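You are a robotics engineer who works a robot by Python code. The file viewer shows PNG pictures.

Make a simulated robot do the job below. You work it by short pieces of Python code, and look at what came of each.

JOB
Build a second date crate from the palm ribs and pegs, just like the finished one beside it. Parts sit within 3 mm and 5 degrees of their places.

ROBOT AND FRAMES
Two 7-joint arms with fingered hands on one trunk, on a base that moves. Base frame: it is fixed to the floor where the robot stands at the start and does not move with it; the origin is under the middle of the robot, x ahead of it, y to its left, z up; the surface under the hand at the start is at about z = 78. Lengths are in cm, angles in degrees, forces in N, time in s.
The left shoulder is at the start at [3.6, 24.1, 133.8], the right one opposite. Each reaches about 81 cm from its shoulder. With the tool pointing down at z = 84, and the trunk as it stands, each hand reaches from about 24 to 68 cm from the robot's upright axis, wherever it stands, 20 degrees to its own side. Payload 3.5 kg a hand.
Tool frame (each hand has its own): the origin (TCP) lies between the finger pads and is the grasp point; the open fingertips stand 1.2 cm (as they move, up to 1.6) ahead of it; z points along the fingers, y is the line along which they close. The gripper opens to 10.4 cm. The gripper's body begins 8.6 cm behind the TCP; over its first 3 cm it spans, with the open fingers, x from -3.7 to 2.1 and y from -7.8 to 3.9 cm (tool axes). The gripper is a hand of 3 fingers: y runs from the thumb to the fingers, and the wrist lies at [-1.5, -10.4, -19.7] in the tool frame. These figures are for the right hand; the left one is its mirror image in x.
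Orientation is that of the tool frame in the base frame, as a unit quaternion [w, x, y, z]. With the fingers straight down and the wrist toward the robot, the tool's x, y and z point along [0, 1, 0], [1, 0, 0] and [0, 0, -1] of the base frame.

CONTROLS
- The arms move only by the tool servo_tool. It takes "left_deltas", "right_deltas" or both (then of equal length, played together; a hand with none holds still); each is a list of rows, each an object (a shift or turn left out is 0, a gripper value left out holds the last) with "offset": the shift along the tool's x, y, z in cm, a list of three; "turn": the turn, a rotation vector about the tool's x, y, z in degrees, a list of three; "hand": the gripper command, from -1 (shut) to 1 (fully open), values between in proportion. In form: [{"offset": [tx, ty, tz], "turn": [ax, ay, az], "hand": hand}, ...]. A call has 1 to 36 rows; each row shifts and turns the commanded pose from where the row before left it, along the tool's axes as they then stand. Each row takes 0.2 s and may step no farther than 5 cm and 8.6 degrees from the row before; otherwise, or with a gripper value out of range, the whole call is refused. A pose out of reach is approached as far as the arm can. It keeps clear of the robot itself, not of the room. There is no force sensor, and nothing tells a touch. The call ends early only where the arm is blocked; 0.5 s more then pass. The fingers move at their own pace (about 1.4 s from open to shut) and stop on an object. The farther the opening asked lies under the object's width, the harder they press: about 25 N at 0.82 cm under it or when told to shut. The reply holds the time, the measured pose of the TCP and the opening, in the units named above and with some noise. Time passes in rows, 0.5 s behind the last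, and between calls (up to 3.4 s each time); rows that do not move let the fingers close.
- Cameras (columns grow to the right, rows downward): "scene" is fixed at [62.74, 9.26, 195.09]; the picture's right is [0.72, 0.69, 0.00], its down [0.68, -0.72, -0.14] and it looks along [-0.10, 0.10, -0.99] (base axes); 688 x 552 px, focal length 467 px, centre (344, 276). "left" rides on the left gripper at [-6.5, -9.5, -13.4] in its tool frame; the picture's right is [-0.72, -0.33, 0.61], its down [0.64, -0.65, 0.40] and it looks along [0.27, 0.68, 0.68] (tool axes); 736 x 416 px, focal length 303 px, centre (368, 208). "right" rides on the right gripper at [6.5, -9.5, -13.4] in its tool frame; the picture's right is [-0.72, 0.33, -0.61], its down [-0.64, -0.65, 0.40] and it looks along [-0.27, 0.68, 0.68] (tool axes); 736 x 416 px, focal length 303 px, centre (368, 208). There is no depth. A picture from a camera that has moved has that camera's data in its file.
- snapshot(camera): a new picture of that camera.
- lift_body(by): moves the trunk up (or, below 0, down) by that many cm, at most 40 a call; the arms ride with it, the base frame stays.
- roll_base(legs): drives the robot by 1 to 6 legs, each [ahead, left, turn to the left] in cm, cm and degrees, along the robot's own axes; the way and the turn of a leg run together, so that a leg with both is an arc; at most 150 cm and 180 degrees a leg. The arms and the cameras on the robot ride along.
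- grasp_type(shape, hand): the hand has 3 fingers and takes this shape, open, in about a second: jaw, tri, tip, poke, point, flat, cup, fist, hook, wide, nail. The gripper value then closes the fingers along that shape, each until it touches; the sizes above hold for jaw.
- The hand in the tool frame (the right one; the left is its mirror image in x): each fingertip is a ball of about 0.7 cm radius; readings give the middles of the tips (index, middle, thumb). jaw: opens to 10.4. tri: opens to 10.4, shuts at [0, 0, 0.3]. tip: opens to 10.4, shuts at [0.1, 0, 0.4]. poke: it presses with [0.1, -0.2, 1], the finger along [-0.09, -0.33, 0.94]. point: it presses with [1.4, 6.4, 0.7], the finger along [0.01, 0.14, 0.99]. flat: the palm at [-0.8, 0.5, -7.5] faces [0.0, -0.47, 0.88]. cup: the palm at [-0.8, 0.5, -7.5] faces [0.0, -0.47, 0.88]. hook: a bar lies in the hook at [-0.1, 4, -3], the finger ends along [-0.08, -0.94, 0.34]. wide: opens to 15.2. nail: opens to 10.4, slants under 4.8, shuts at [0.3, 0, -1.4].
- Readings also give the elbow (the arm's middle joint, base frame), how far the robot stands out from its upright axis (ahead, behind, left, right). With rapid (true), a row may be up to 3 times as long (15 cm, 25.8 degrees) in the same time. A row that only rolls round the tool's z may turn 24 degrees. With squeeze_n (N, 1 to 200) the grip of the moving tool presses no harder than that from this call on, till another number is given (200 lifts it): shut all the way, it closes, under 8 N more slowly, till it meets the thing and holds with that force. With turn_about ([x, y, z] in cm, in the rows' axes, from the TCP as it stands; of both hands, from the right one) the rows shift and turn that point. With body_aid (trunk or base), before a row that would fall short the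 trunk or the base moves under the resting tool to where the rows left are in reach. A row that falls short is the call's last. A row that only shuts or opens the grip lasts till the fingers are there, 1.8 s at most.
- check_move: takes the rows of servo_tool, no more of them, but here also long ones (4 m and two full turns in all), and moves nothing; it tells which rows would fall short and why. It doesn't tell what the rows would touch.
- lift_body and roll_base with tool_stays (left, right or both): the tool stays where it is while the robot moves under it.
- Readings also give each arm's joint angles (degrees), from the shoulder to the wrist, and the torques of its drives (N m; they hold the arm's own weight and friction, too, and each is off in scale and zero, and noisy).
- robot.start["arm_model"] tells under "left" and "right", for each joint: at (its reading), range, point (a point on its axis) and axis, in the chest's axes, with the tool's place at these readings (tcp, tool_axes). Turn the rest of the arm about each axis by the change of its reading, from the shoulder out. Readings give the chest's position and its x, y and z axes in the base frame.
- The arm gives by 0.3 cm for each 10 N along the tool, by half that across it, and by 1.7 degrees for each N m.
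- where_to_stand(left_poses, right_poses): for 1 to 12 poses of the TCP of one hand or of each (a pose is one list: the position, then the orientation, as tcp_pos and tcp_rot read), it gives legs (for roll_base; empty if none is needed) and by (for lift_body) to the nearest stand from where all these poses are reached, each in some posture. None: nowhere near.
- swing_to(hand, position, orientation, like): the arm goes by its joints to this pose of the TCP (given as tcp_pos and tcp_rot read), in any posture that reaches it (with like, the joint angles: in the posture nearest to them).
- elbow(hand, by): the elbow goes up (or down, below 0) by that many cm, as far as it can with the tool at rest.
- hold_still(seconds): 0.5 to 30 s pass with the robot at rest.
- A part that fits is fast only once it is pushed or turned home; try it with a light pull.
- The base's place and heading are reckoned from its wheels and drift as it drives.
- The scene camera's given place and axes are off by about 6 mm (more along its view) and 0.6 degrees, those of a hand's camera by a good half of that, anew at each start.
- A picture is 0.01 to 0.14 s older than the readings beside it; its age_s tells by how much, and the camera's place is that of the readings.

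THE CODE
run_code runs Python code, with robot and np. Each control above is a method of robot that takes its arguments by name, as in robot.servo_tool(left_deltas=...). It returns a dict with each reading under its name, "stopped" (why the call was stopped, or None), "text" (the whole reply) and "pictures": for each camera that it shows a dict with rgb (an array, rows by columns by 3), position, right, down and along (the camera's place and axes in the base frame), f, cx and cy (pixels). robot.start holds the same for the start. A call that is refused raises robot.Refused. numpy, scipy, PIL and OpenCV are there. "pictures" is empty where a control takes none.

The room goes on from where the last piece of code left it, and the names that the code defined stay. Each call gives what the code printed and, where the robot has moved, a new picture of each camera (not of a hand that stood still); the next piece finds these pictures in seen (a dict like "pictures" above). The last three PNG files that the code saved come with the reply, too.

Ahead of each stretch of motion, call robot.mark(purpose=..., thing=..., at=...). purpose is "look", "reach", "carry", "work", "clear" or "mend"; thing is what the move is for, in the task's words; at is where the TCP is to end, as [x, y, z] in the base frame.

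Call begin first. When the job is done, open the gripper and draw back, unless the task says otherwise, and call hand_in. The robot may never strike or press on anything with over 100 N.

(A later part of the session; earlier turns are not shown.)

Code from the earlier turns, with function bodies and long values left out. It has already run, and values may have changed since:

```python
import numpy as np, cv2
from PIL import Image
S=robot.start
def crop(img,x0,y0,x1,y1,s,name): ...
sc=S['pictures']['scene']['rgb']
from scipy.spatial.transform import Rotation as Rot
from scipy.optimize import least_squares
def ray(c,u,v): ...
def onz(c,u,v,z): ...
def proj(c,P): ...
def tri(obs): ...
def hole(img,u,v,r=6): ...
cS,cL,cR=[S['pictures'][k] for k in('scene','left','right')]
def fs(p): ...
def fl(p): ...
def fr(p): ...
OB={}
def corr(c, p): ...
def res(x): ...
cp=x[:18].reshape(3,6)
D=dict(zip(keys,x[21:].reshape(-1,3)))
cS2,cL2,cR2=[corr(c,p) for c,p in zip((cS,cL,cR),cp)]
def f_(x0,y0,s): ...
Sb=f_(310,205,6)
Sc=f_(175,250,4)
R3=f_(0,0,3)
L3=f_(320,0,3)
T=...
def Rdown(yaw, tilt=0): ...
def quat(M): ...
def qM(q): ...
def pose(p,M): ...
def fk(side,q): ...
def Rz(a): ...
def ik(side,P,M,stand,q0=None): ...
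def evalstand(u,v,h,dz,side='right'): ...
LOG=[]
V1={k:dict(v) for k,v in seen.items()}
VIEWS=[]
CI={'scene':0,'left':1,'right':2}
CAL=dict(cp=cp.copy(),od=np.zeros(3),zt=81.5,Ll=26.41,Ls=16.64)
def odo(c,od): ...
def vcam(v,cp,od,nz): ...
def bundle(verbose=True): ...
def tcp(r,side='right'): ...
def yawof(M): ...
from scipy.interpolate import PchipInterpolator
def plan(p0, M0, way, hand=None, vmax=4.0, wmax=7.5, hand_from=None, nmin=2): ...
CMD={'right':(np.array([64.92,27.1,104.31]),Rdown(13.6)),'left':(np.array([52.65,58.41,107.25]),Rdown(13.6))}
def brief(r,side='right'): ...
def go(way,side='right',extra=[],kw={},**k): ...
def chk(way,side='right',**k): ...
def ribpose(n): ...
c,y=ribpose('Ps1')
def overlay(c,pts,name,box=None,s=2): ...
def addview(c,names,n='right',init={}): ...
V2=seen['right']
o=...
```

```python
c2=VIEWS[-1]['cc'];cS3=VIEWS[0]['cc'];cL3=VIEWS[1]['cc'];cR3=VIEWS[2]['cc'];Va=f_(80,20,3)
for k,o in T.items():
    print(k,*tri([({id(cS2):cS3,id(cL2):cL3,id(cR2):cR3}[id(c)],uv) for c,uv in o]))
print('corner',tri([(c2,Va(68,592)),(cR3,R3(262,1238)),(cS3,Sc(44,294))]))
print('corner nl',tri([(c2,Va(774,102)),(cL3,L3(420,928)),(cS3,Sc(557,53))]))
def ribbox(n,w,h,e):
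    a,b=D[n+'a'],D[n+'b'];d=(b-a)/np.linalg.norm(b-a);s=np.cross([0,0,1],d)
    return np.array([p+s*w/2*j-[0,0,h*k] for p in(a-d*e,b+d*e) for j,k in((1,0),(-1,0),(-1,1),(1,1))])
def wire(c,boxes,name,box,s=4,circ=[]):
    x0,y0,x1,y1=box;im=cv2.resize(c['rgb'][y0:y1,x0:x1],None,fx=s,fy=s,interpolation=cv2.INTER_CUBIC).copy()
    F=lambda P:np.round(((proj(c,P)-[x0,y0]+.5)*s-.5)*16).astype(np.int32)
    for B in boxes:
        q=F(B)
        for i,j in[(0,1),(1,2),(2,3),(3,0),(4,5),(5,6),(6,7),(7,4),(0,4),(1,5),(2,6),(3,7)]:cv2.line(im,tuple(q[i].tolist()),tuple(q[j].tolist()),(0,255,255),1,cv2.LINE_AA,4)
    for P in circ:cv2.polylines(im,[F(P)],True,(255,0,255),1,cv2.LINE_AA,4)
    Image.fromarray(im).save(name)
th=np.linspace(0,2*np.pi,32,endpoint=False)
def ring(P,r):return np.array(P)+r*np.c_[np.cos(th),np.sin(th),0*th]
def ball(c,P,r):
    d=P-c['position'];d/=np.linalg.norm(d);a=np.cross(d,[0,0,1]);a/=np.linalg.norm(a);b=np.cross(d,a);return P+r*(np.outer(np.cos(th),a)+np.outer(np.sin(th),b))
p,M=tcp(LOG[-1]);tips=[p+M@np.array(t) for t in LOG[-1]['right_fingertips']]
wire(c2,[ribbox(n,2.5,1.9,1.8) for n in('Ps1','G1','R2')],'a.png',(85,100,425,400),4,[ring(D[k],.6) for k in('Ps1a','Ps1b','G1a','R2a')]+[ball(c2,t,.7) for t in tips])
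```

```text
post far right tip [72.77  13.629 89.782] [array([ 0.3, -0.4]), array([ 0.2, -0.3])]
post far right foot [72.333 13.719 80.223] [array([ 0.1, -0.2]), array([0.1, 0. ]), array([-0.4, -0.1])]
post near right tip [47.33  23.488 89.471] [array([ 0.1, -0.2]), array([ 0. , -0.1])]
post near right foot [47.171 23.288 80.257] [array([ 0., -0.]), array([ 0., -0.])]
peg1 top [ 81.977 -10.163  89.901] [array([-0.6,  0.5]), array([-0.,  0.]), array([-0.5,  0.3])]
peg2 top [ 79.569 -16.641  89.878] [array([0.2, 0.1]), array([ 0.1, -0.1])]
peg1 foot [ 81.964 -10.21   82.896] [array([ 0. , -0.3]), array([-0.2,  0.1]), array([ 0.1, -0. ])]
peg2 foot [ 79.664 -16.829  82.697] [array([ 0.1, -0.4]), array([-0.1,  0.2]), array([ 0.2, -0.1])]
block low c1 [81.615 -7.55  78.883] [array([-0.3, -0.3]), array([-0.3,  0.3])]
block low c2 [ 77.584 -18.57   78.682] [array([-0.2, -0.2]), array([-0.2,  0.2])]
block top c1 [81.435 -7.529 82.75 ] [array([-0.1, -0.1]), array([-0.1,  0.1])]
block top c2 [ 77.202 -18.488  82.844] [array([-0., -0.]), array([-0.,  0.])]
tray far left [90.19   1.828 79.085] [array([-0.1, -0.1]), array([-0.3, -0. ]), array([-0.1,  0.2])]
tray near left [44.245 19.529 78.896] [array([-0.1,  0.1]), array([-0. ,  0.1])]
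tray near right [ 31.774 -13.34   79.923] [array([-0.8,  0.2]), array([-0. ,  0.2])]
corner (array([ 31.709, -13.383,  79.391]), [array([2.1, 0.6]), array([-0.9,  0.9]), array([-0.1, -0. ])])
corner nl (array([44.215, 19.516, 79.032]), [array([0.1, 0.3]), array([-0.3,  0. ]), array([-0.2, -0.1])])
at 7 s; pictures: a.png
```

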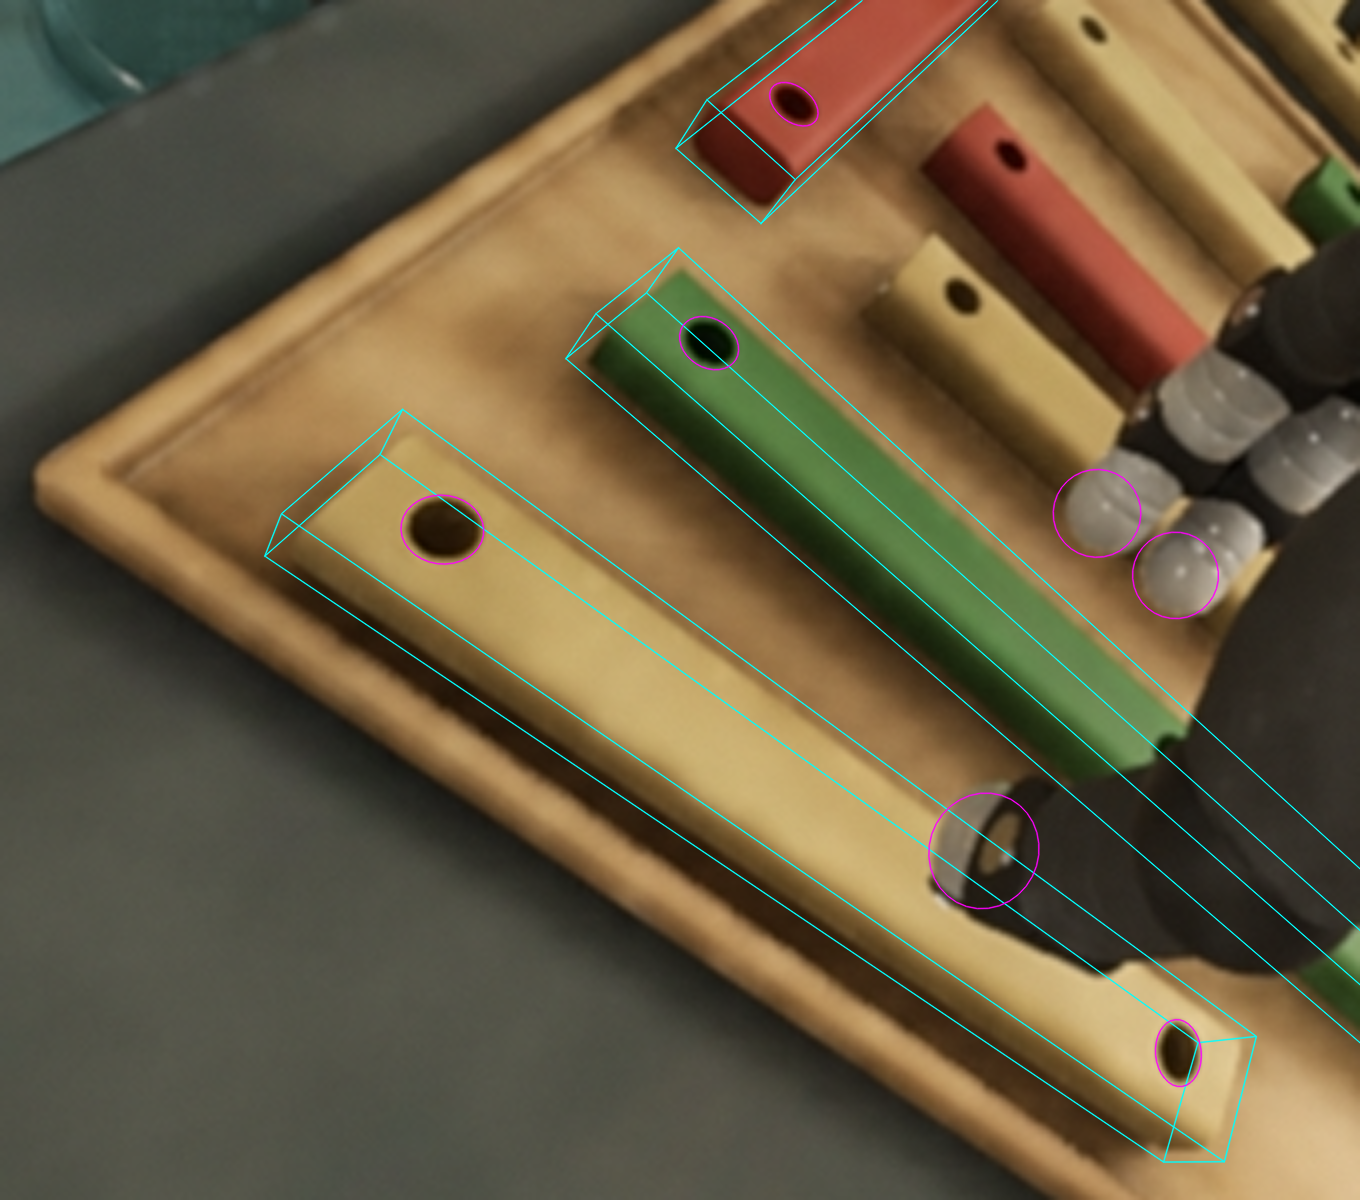

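```python
crop(V2['rgb'],85,190,165,260,12,'a.png')
Vb=f_(85,100,4)
zf=CAL['zt']-1.8
P=onz(c2,*Vb(125,486),zf);print(P)
for h in(0,.3,.5,.7,1.0):print(h,(proj(c2,P+[0,0,h])-[85,190]+.5)*12-.5)
wire(c2,[ribbox(n,2.4,1.8,1.5) for n in('Ps1','G1','R2')],'b.png',(140,100,320,260),7,[ring(D[k],.55) for k in('Ps1a','Ps1b','G1a','R2a')])
```

```text
[ 32.233 -13.209  78.938]
0 [376. 379.]
0.3 [379.248 356.897]
0.5 [381.453 341.893]
0.7 [383.689 326.67 ]
1.0 [387.107 303.414]
at 7 s; pictures: a.png, b.png
```

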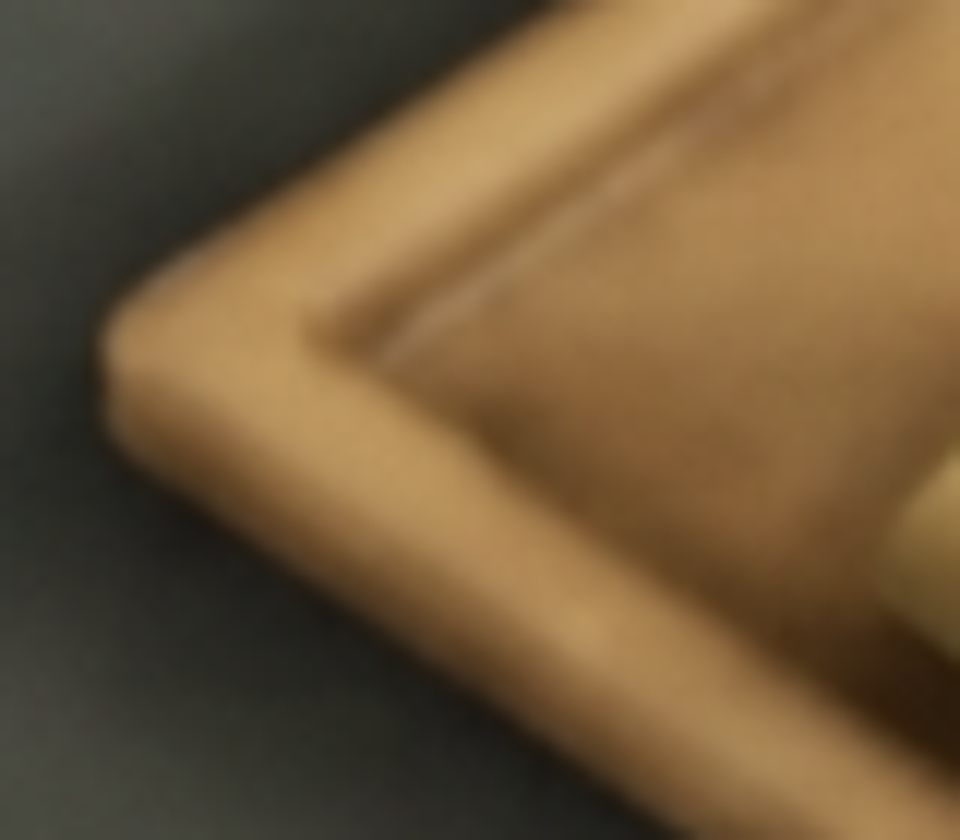

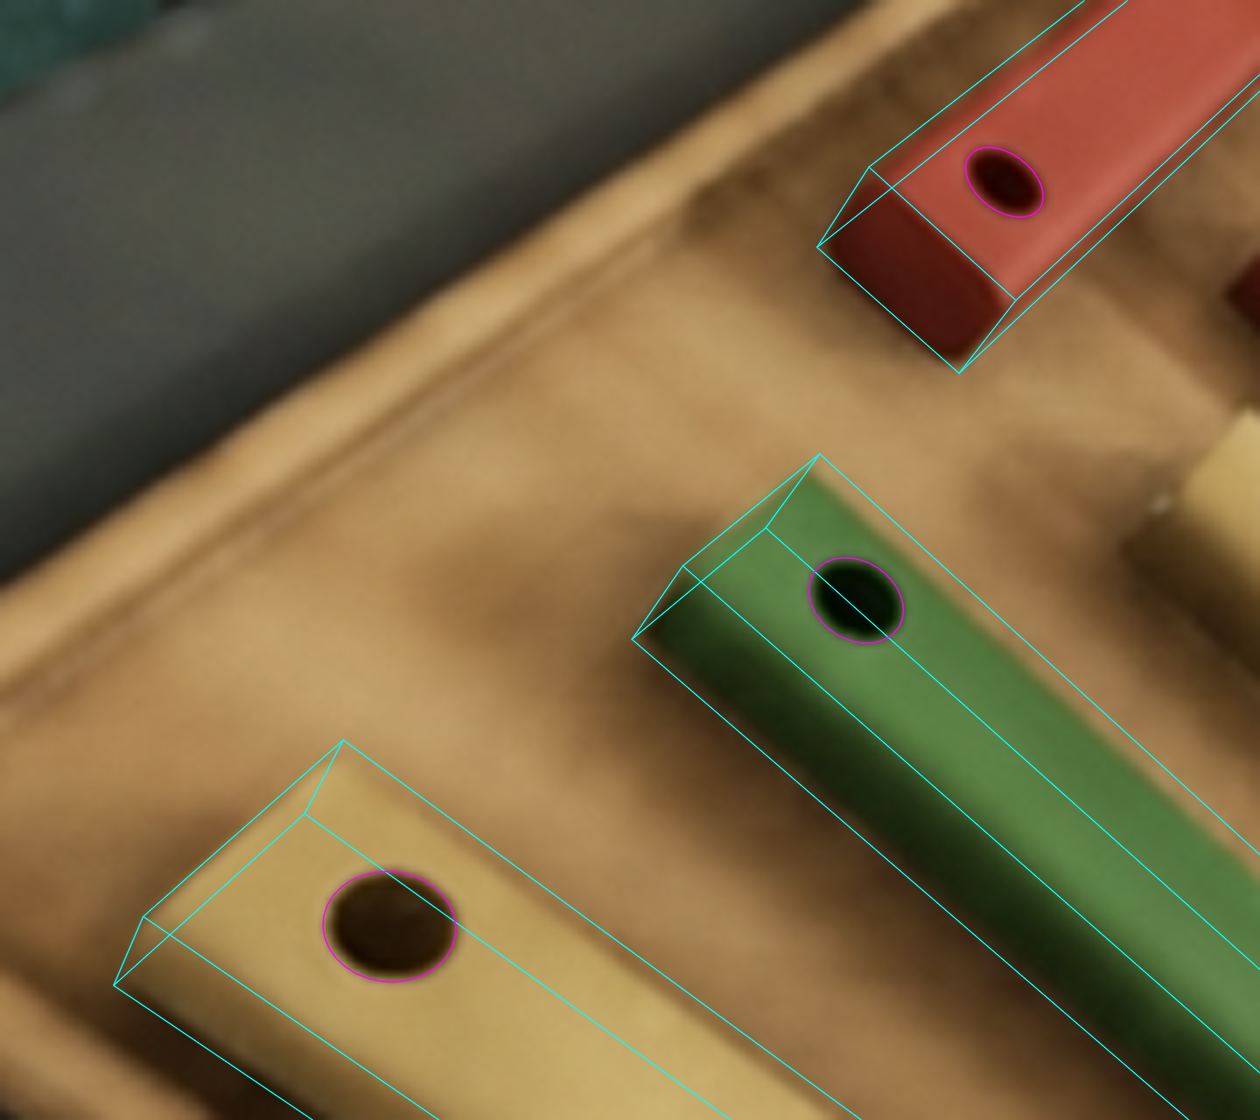

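```python
def bias(r=None):
    p,M=tcp(r or LOG[-1]);return p-CMD['right'][0],M@CMD['right'][1].T
c,y=ribpose('Ps1');b,Bm=bias()
r=go([(c+[0,0,-.38]-b*.8,Rdown(y))],vmax=3)
```

```text
5 rows
t 8.5 stopped None tcp [ 44.59 -15.78  81.26] yaw 70.42 z-axis [ 0.018  0.019 -1.   ] | meas-cmd [0.044 0.248 0.935] [ 1.104 -1.007  0.227]
  gap 4.39 tips [[0.57, 3.03, 0.39], [-0.98, 2.71, 0.14], [-0.02, -2.91, 0.26]] q [-24.6, 40.9, 36.2, 55.2, 90.0, -83.2, -120.9] tau [-2.82, 7.12, 1.26, -0.66, -2.14, 2.32, -0.17] elbow [25.04, -8.77, 113.3] chest [20.04, 36.63, 133.93]
at 8 s; pictures: scene, right
```

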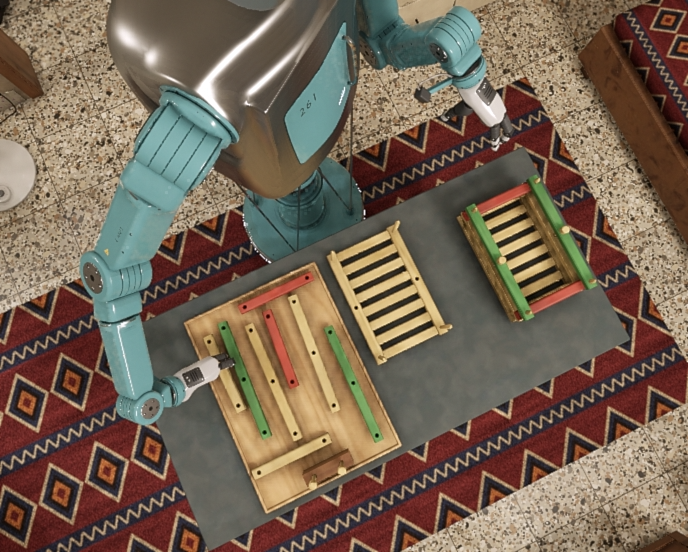

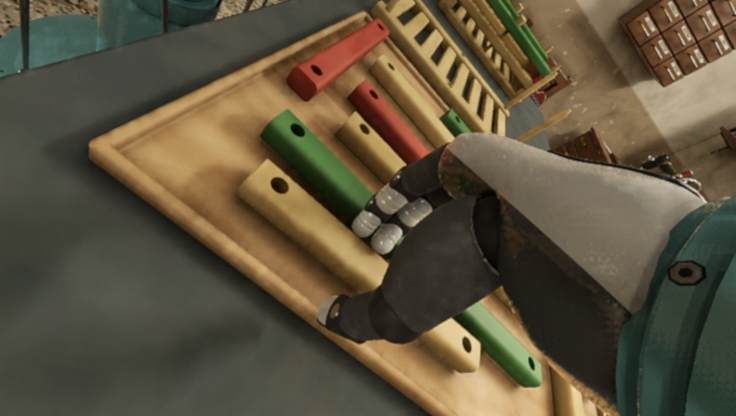

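```python
V3=seen['right'];c3=corr(V3,CAL['cp'][2])
crop(V3['rgb'],220,100,560,400,4,'a.png')
crop(seen['scene']['rgb'],170,300,300,450,7,'b.png')
for uv in((281,185),(467,343)):
    h=hole(V3['rgb'],*uv,14);print(h,onz(c3,*h,CAL['zt']))
for uv in((210,343),(238,405)):
    h=hole(seen['scene']['rgb'],*uv,4);print(h,onz(cS3,*h,CAL['zt']))
print(D['Ps1a'],D['Ps1b'])
for k in('G1a','G1b','Pl1a','R1a','R2a','Pl2a'):
    uv=proj(c3,D[k]);uv2=proj(cS3,D[k]);print(k,hole(V3['rgb'],*uv,10)-uv,hole(seen['scene']['rgb'],*uv2,4)-uv2)
print(LOG[-1]['text'])
print(plan(np.array([44.285,-15.389,88.11]),Rdown(70.1),[CMD['right']],vmax=3))
```

```text
[279.069 185.083] [ 39.434 -12.517  80.738]
[466.429 344.336] [ 55.198 -18.226  80.738]
[208.624 341.4  ] [ 39.383 -12.328  80.738]
[237.744 405.162] [ 55.315 -18.118  80.738]
[ 36.437 -13.043  80.739] [ 52.389 -18.79   80.734]
G1a [-0.161  3.54 ] [0.003 0.088]
G1b [-0.544  1.399] [-0.01   0.094]
Pl1a [-0.526  2.791] [0.033 0.093]
R1a [-0.671  2.66 ] [-0.083  0.064]
R2a [-0.337  3.476] [-0.011  0.016]
Pl2a [-0.825  2.356] [0.036 0.163]
time_s: 8.5
left_tcp_pos: [52.66, 58.64, 107.28]
left_tcp_rot: [0.001, 0.618, 0.786, 0.0]
left_finger_gap: 10.37
left_shape: jaw
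left_fingertips: [[-0.61, 5.88, 0.29], [1.12, 5.91, 0.46], [0.08, -5.88, 0.18]]
left_joint angles: [15.4, 1.1, -21.8, 136.6, -8.5, -113.3, 17.1]
left_joint torques: [5.63, -1.38, 0.6, 3.69, -0.28, 0.56, 0.06]
left_elbow: [25.6, 62.05, 104.97]
right_tcp_pos: [44.59, -15.78, 81.26]
right_tcp_rot: [0.007, 0.17, 0.985, 0.011]
right_finger_gap: 4.39
right_shape: jaw
right_fingertips: [[0.57, 3.03, 0.39], [-0.98, 2.71, 0.14], [-0.02, -2.91, 0.26]]
right_joint angles: [-24.6, 40.9, 36.2, 55.2, 90.0, -83.2, -120.9]
right_joint torques: [-2.82, 7.12, 1.26, -0.66, -2.14, 2.32, -0.17]
right_elbow: [25.04, -8.77, 113.3]
right joints allow a turn about the tool's z of: [120.0, -80.0]
trunk travel left (down, up): [-43.3, 32.1]
robot x, y, heading: [18.7, 36.08, 13.4]
stands out: [46.1, 24.0, 30.2, 72.0]
chest position: [20.04, 36.63, 133.93]
chest axes: [[0.9711, 0.2343, -0.0454], [-0.2346, 0.9721, -0.0018], [0.0437, 0.0124, 0.999]]
[{'offset': [-0.0513674912722065, -0.056860140704335004, 0.8649945536159009], 'turn': [0.0, 0.0, -0.009884729795123013]}, {'offset': [-0.11555478210353044, -0.12795525412472927, 1.9462377456357984], 'turn': [0.0, 0.0, -0.0222406420390327]}, {'offset': [-0.14117290574065888, -0.1564445662563871, 2.3787350224437347], 'turn': [0.0, 0.0, -0.02718300693659266]}, {'offset': [-0.10903078844152528, -0.12094072442638878, 1.838113426433793], 'turn': [0.0, 0.0, -0.02100505081463849]}, {'offset': [-0.04487677079678242, -0.04981557732149763, 0.756870234413924], 'turn': [0.0, 0.0, -0.0086491385707326]}]
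at 8 s; pictures: a.png, b.png
```

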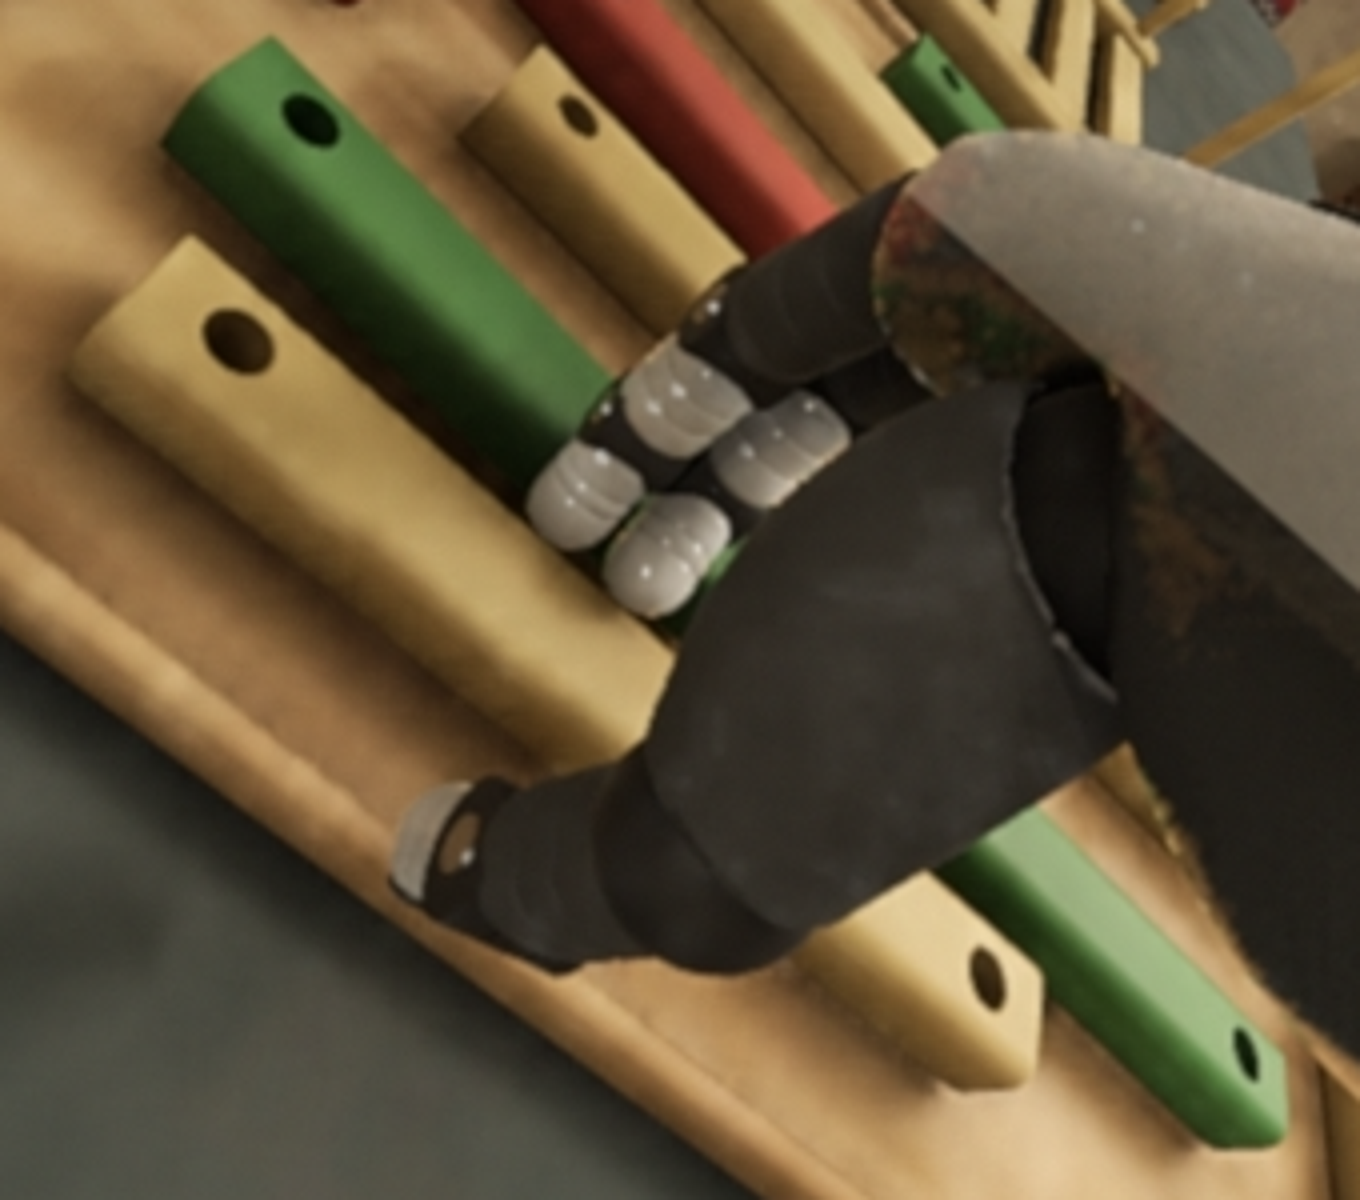

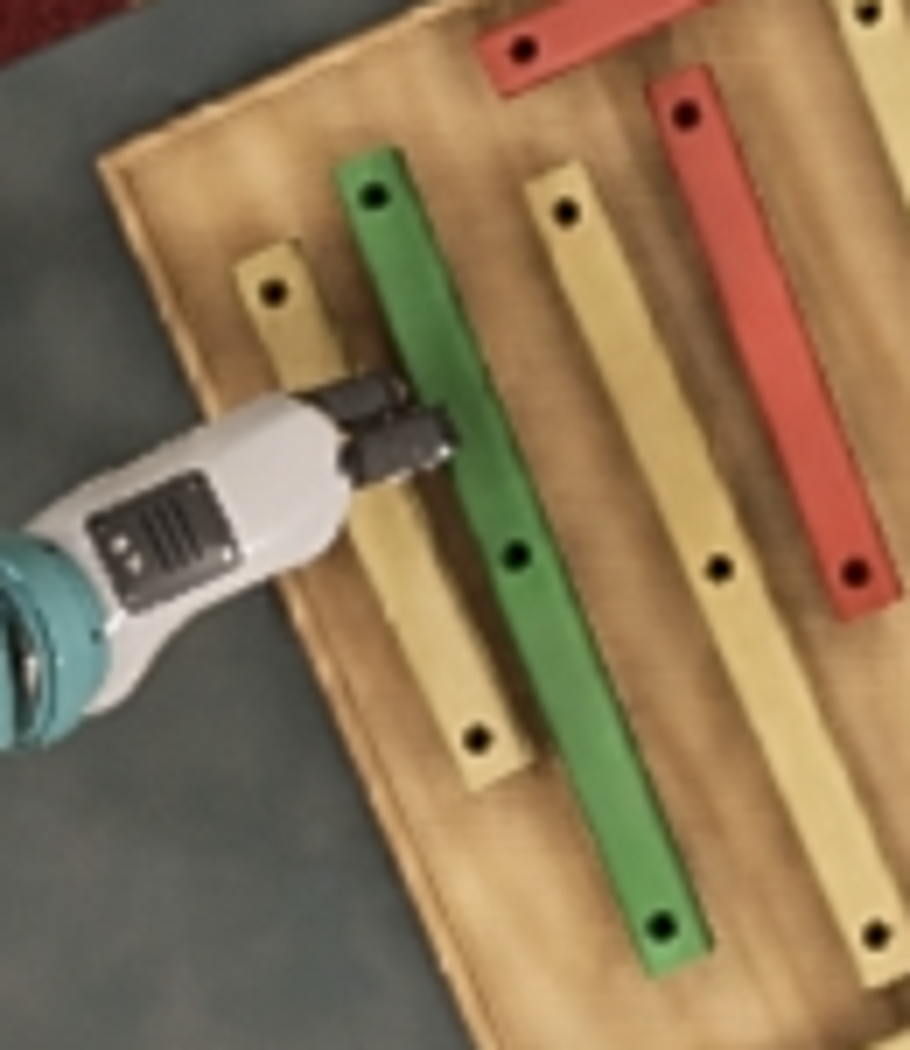

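```python
def fkw(r,q=None):
    C=np.array(r['chest axes']).T;c=np.array(r['chest position']);p,M,pts=fk('right',q if q is not None else r['right_joint angles']);return C@p+c,C@M,[C@a+c for a in pts]
for r_ in LOG:
    p,M,_=fkw(r_);pt,Mt=tcp(r_);print(p,pt,p-pt,np.degrees(Rot.from_matrix(M@Mt.T).as_rotvec()))
qa=np.array(LOG[1]['right_joint angles']);qb=np.array(LOG[2]['right_joint angles'])
for i in range(7):
    q=qb.copy();q[i]=qa[i];print(i,qb[i]-qa[i],fkw(LOG[2],q)[0]-fkw(LOG[2])[0])
for s in(.25,.5,.75):print(s,fkw(LOG[2],qa+(qb-qa)*s)[0])
print(LOG[1]['text'])
```

```text
[ 64.815  27.11  104.322] [ 64.95  27.08 104.29] [-0.135  0.03   0.032] [ 0.063 -0.097 -0.077]
[ 44.293 -15.26   88.129] [ 44.12 -15.25  88.15] [ 0.173 -0.01  -0.021] [-0.091  0.032  0.05 ]
[ 44.688 -15.711  81.339] [ 44.59 -15.78  81.26] [0.098 0.069 0.079] [ 0.077  0.106 -0.032]
0 13.100000000000001 [-11.834  -2.858  -0.826]
1 0.8999999999999986 [-0.381  0.596 -0.451]
2 -9.599999999999994 [ 2.629 -3.628  3.173]
3 -21.299999999999997 [8.468 5.227 6.163]
4 -2.5 [0.693 0.537 0.406]
5 2.700000000000003 [-0.702  0.694  0.325]
6 -13.800000000000011 [-0.631  0.609  0.28 ]
0.25 [ 44.413 -15.401  86.475]
0.5 [ 44.58  -15.597  84.696]
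0.75 [ 44.672 -15.697  82.978]
time_s: 6.9
left_tcp_pos: [52.66, 58.45, 107.25]
left_tcp_rot: [0.0, 0.618, 0.786, 0.0]
left_finger_gap: 10.37
left_shape: jaw
left_fingertips: [[-0.61, 5.88, 0.29], [1.12, 5.91, 0.46], [0.08, -5.88, 0.18]]
left_joint angles: [15.5, 1.1, -21.8, 136.6, -8.5, -113.4, 17.1]
left_joint torques: [5.68, -1.4, 0.63, 3.72, -0.28, 0.74, 0.04]
left_elbow: [25.83, 61.99, 104.65]
right_tcp_pos: [44.12, -15.25, 88.15]
right_tcp_rot: [0.001, 0.173, 0.985, 0.003]
right_finger_gap: 4.14
right_shape: jaw
right_fingertips: [[0.6, 2.81, 0.43], [-1.08, 2.82, 0.34], [-0.02, -2.91, 0.26]]
right_joint angles: [-37.7, 40.0, 45.8, 76.5, 92.5, -85.9, -107.1]
right_joint torques: [-2.83, 8.53, 4.49, 2.97, 0.49, -0.18, 0.16]
right_elbow: [20.68, -9.74, 115.75]
right joints allow a turn about the tool's z of: [120.0, -110.0]
trunk travel left (down, up): [-43.3, 32.1]
robot x, y, heading: [18.7, 36.07, 13.4]
stands out: [46.2, 24.0, 30.0, 71.5]
chest position: [20.21, 36.4, 133.86]
chest axes: [[0.9711, 0.2343, -0.046], [-0.2346, 0.9721, -0.0001], [0.0447, 0.0109, 0.9989]]
at 8 s; pictures: none, as the robot has not moved
```

```python
# keep the moved rib out of later fits under a new name
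NEW={'Ps1a':onz(cS3,*hole(seen['scene']['rgb'],210,343,4),CAL['zt']),'Ps1b':onz(cS3,*hole(seen['scene']['rgb'],238,405,4),CAL['zt'])}
a,b=NEW['Ps1a'],NEW['Ps1b'];c=(a+b)/2;y=np.degrees(np.arctan2(*(b-a)[1::-1]))+90;M=Rdown(y);print(c,y)
ga,gb=(D['G1a']-c)@M,(D['G1b']-c)@M
for x in(.6,-1.1):print('gap',np.interp(-x,[-ga[0],-gb[0]],[ga[1],gb[1]])-2.4)
def line(p1,n,side='right',M1=None,hand=None,kw={},extra=[]):
    p0,M0=CMD[side];M1=M0 if M1 is None else M1
    rv=Rot.from_matrix(M1@M0.T).as_rotvec();rows=[];p=p0;M=M0
    for i in range(1,n+1):
        pn=p0+(np.array(p1)-p0)*i/n;Mn=Rot.from_rotvec(rv*i/n).as_matrix()@M0
        row=dict(offset=(M.T@(pn-p)).tolist(),turn=np.degrees(Rot.from_matrix(M.T@Mn).as_rotvec()).tolist())
        if hand is not None:row['hand']=hand
        rows.append(row);p,M=pn,Mn
    CMD[side]=(np.array(p1,float),M1);return rows
def run(rows,side='right',**kw):
    r=robot.servo_tool(**{side+'_deltas':rows},**kw);LOG.append(r);print(len(rows),'rows');brief(r,side)
    if r['stopped']:print(r['text'])
    return r
robot.mark(purpose="mend",thing="first plain short palm rib (slid under the fingertips)",at=[float(v) for v in c+[0,0,2.2]])
p=CMD['right'][0]
rows=line(p+[0,0,1.4],4)+line(p+[0,0,2.6],2)+line(np.r_[c[:2],p[2]+2.6],2,M1=M,hand=-0.36)
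r=run(rows)
```

```text
[ 47.349 -15.223  80.738] 70.02944953071321
gap 1.619613785289745
gap 1.5226111146460255
8 rows
t 10.6 stopped None tcp [ 47.36 -15.11  83.04] yaw 70.08 z-axis [-0.002  0.002 -1.   ] | meas-cmd [0.011 0.113 0.115] [0.133 0.093 0.048]
  gap 2.92 tips [[0.59, 2.06, 0.42], [-1.12, 2.33, 0.41], [0.08, -2.08, 0.35]] q [-24.2, 42.0, 35.6, 61.2, 88.7, -82.9, -113.2] tau [0.15, 10.55, 3.64, 2.77, 0.58, -0.29, 0.07] elbow [25.61, -8.84, 113.83] chest [20.04, 36.43, 133.86]
at 11 s; pictures: scene, right
```

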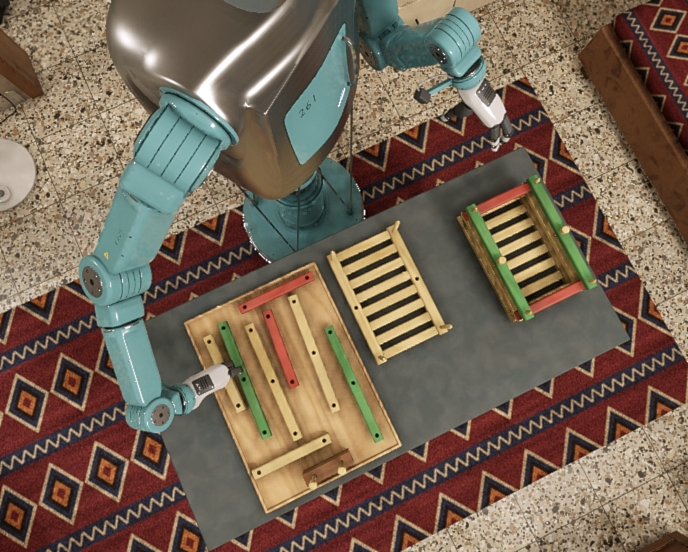

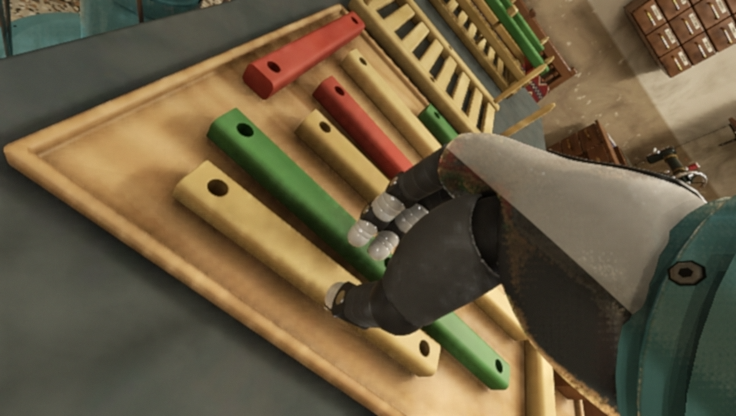

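```python
V4=seen['right']
o=addview(V4,['G1a','G1b','Pl1a','R1a','R2a','R2b','Pl2a','G2a'])
bundle();c4=VIEWS[-1]['cc'];cS3=VIEWS[0]['cc']
for k,uv,us in(('Ps1a',(217,187),(210,343)),('Ps1b',(424,348),(238,405))):
    NEW[k]=onz(c4,*hole(V4['rgb'],*uv,16),CAL['zt']);print(NEW[k],onz(cS3,*hole(seen['scene']['rgb'],*us,4),CAL['zt']))
a,b=NEW['Ps1a'],NEW['Ps1b'];c=(a+b)/2;y=np.degrees(np.arctan2(*(b-a)[1::-1]))+90;M=Rdown(y);print(c,y)
ga,gb=(D['G1a']-c)@M,(D['G1b']-c)@M
for x in(.6,-1.1):print('gap',np.interp(-x,[-ga[0],-gb[0]],[ga[1],gb[1]])-2.4)
p,Mt=tcp(LOG[-1]);tips=[p+Mt@np.array(t) for t in LOG[-1]['right_fingertips']]
print([(t-c)@M for t in tips])
wire(c4,[],'a.png',(280,170,460,350),6,[ball(c4,t,.7) for t in tips])
```

```text
G1a [0.5 2.3]; G1b [0.4 1.7]; Pl1a [0.2 1.9]; R1a [0.1 1.7]; R2a [0.4 2.2]; R2b [-0.1  1.7]; Pl2a [-0.2  1.4]; G2a [ 3.3 -2.3]; 
[[ 0.289  0.091 -1.207 -0.17   0.386 -0.029]
 [-0.173  0.489  0.319 -0.2   -0.154  0.035]
 [ 0.346  0.104 -0.025  0.087 -0.116 -0.057]] 
sd right [0.214 0.166 0.186 0.106 0.102 0.112] od [-0.075  0.783 -0.261] zt,Ll,Ls [80.615 26.973 16.993] [0.266 0.071 0.045]
scene 22 nz [-0. -0. -0. -0. -0. -0.] worst Ps1a 0.11
left 19 nz [-0.007  0.01   0.01  -0.021 -0.026  0.002] worst Pl2m 0.15
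right 20 nz [ 0.002  0.014  0.004 -0.054  0.041 -0.045] worst G1b 0.22
right 3 nz [-0.003  0.001  0.016  0.055 -0.005 -0.045] worst G2m 0.09
left 1 nz [ 0.002  0.    -0.002  0.     0.009  0.002] worst Bm2 0.0
right 10 nz [-0.004  0.032 -0.011 -0.015  0.056  0.01 ] worst Ps1a 0.32
right 8 nz [ 0.013 -0.047 -0.009  0.023 -0.118  0.075] worst G2a 4.01
[ 39.339 -12.268  80.615] [ 39.336 -12.308  80.615]
[ 55.283 -18.118  80.615] [ 55.292 -18.117  80.615]
[ 47.311 -15.193  80.615] 69.85187729239605
gap 1.5900363454748807
gap 1.4982723947865435
[array([ 0.582,  2.153, -2.009]), array([-1.127,  2.429, -2.016]), array([ 0.055, -1.985, -2.071])]
at 11 s; pictures: a.png
```

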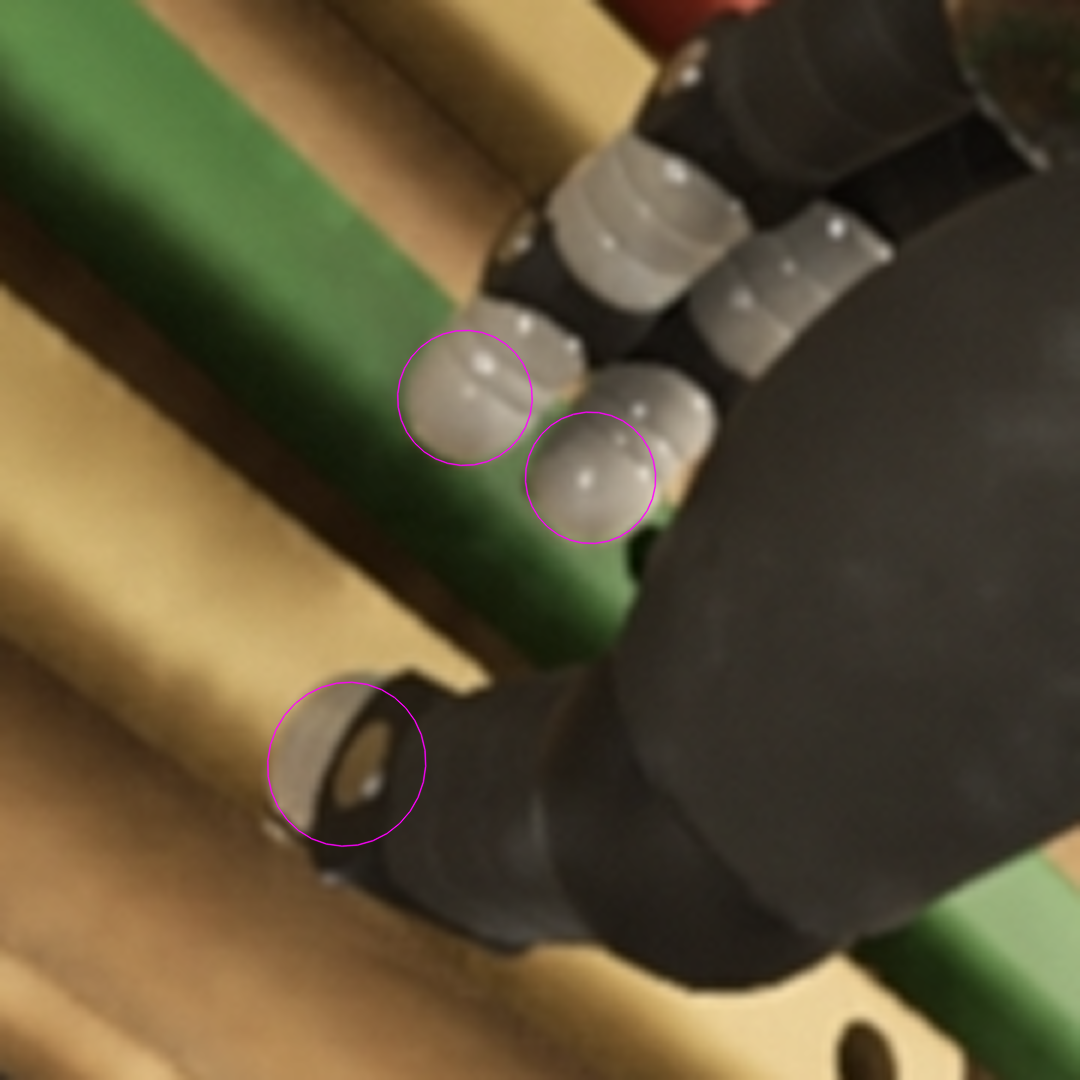

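```python
del VIEWS[-1]['obs']['G2a'];bundle(False);zt=CAL['zt'];print(zt)
b,_=bias();b=np.array([0.0,0.08,0.08]);vy=M[:,1]
robot.mark(purpose="reach",thing="first plain short palm rib",at=[float(v) for v in c-0.85*vy+[0,0,-.45]])
P1=np.r_[c[:2],zt+1.6]-0.24*vy-b
P2=np.r_[c[:2],zt+0.45]-0.28*vy-b
P3=np.r_[c[:2],zt-0.45]-0.85*vy-b
r=run(line(P1,2,M1=M)+line(P2,5)+line(P3,4))
```

```text
80.6824773272432
11 rows
t 13.4 stopped None tcp [ 47.02 -16.11  80.63] yaw 70.19 z-axis [ 0.012  0.01  -1.   ] | meas-cmd [ 0.002 -0.039  0.478] [ 0.577 -0.684  0.338]
  gap 3.38 tips [[0.58, 2.32, 0.47], [-1.11, 2.17, 0.39], [0.05, -2.33, 0.32]] q [-18.3, 42.8, 32.7, 49.6, 88.3, -82.7, -121.3] tau [-0.18, 7.03, 1.28, 1.75, -0.05, 0.5, 0.01] elbow [27.55, -8.75, 113.32] chest [19.98, 36.38, 133.87]
at 13 s; pictures: scene, right
```

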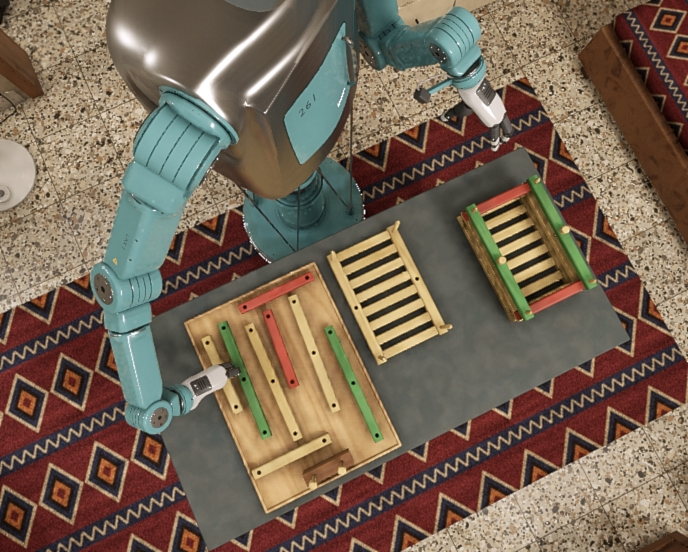

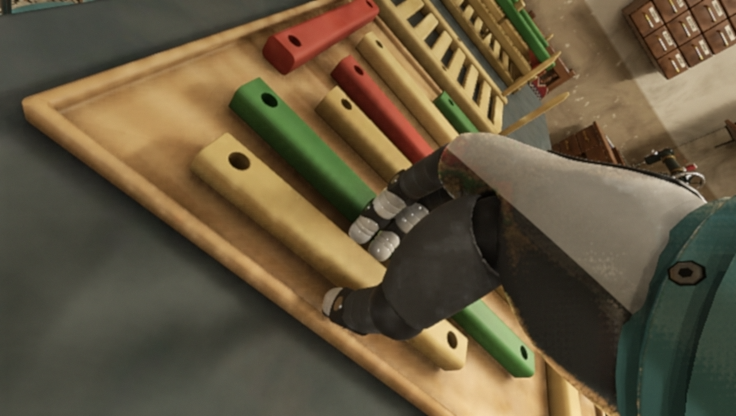

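```python
r=run([dict(hand=-1)])
```

```text
1 rows
t 14.5 stopped None tcp [ 46.97 -16.08  80.51] yaw 70.19 z-axis [ 0.012  0.01  -1.   ] | meas-cmd [-0.048 -0.009  0.358] [ 0.577 -0.684  0.338]
  gap 2.19 tips [[0.57, 1.61, 0.28], [-1.06, 1.61, 0.3], [-0.05, -1.73, 0.23]] q [-18.3, 42.7, 32.7, 49.7, 88.3, -82.7, -121.3] tau [-0.43, 8.32, 1.38, 1.3, -0.42, 0.54, 0.06] elbow [27.55, -8.75, 113.32] chest [20.01, 36.39, 133.87]
at 15 s; pictures: scene, right
```

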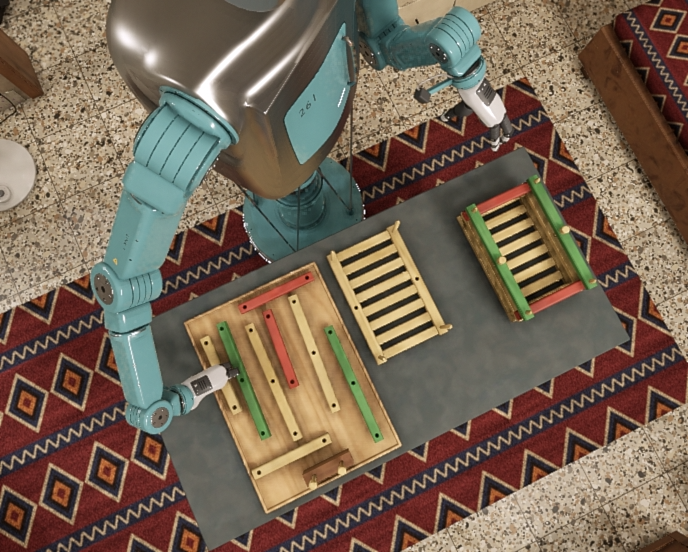

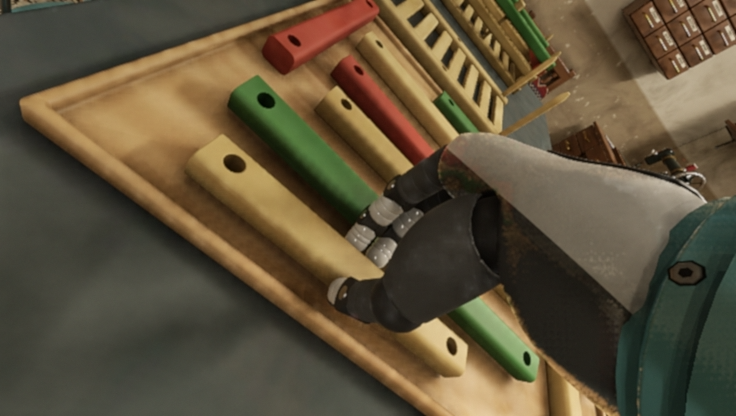

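```python
V5=seen['right']
robot.mark(purpose="carry",thing="first plain short palm rib",at=[50.4,30.8,81.8])
p=CMD['right'][0]
r=run(line(p+[0,0,1.2],3)+line(p+[0,0,4],3))
V6=seen['right']
print(hole(V5['rgb'],234,163,18),hole(V5['rgb'],452,346,14))
```

```text
6 rows
t 16.2 stopped None tcp [ 46.95 -16.14  84.24] yaw 70.08 z-axis [ 0.     0.002 -1.   ] | meas-cmd [-0.068 -0.069  0.088] [ 0.113 -0.02   0.225]
  gap 1.88 tips [[0.61, 1.66, 0.42], [-1.06, 1.61, 0.3], [-0.04, -1.64, 0.22]] q [-25.9, 42.8, 37.7, 61.9, 89.4, -84.3, -113.2] tau [-1.21, 9.97, 4.05, 3.24, 0.65, -0.43, 0.13] elbow [25.08, -9.75, 114.17] chest [20.05, 36.34, 133.74]
[234.13  163.271] [451.326 345.862]
at 16 s; pictures: scene, right
```

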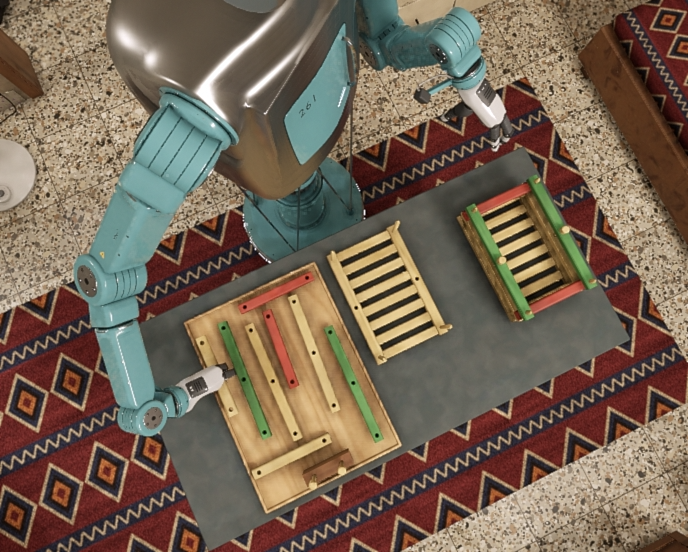

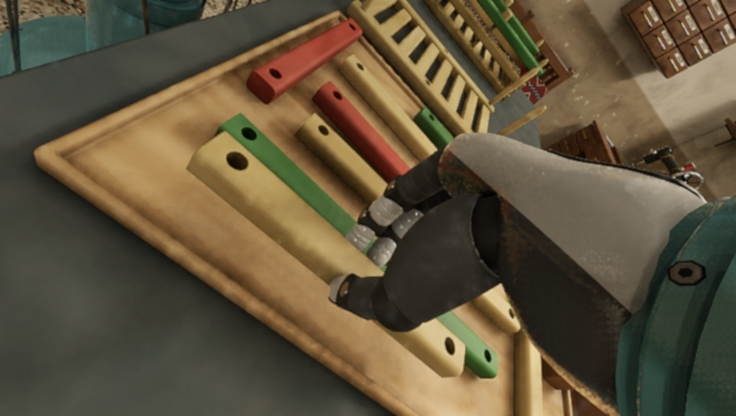

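```python
cS3=VIEWS[0]['cc']
o=addview(V6,['Pl1a','Pl1b','R1a','R2a','R2b','Pl2a']);bundle();c6=VIEWS[-1]['cc'];cS3=VIEWS[0]['cc'];zt=CAL['zt']
MOUNT=dict(position=np.array([6.5,-9.5,-13.4]))
def mount():
    # nominal camera in the tool frame, averaged from the readings
    ps=[];Ms=[]
    for r in [S]+LOG:
        if 'right' in r['pictures']:
            c=r['pictures']['right'];p,M=tcp(r);ps.append(M.T@(c['position']-p));Ms.append(M.T@np.stack([c['right'],c['down'],c['along']],1))
    return np.array(ps),Ms
ps,Ms=mount();print(ps);Mm=Rot.from_matrix(Ms).mean();print(np.degrees((Rot.from_matrix(Ms)*Mm.inv()).as_rotvec()));print(Mm.as_matrix().T)
print([list(r['pictures']) for r in LOG])
p,Mt=tcp(LOG[-1])
Ps=[]
for uv,us in(((237,161),(203,340)),((449,345),(232,411))):
    P,e=tri([(c6,hole(V6['rgb'],*uv,18)),(cS3,hole(seen['scene']['rgb'],*us,4))]);Ps.append(P);print(P,e,(P-p)@Mt)
print(np.linalg.norm(Ps[0]-Ps[1]))
crop(V6['rgb'],170,110,490,400,4,'a.png')
```

```text
Pl1a [0.  1.5]; Pl1b [ 0.5 -1.8]; R1a [0.  1.4]; R2a [0.4 2.1]; R2b [-0.3  1.3]; Pl2a [-0.3  1.2]; 
[[ 0.307  0.097 -1.249 -0.148  0.382 -0.029]
 [-0.199  0.513  0.296 -0.199 -0.169  0.026]
 [ 0.302  0.112 -0.066  0.156 -0.042 -0.041]] 
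sd right [0.208 0.167 0.184 0.105 0.098 0.11 ] od [-0.066  0.758 -0.228] zt,Ll,Ls [80.636 26.975 16.997] [0.258 0.066 0.042]
scene 22 nz [-0.  0. -0. -0. -0.  0.] worst Ps1a 0.11
left 19 nz [-0.005  0.011  0.007 -0.021 -0.015  0.004] worst Pl2m 0.15
right 20 nz [ 0.006  0.008  0.002 -0.101  0.004 -0.06 ] worst G1b 0.22
right 3 nz [-0.005  0.003  0.015  0.06  -0.027 -0.063] worst Bm2 0.08
left 1 nz [-0.001 -0.     0.001  0.    -0.003 -0.001] worst Bm2 0.0
right 10 nz [ 0.023  0.035  0.031 -0.023  0.061 -0.039] worst Ps1a 0.22
right 7 nz [ 0.002 -0.035  0.029  0.058  0.012 -0.   ] worst G1b 0.24
right 6 nz [-0.017 -0.009 -0.117  0.017 -0.054  0.232] worst Pl1b 0.56
[[  6.66  -9.51 -13.4 ]]
[[ 0. -0.  0.]]
[[-0.72   0.326 -0.613]
 [-0.641 -0.652  0.406]
 [-0.267  0.684  0.678]]
[[], [], [], [], [], [], []]
[ 38.733 -13.6    81.533] [array([-4.4, -4. ]), array([0.5, 0.9])] [ 8.59  -0.418  2.709]
[ 54.61  -19.593  81.082] [array([3.6, 7.3]), array([ 0.8, -1.8])] [-8.379 -0.642  3.153]
16.976378145770045
at 16 s; pictures: a.png
```

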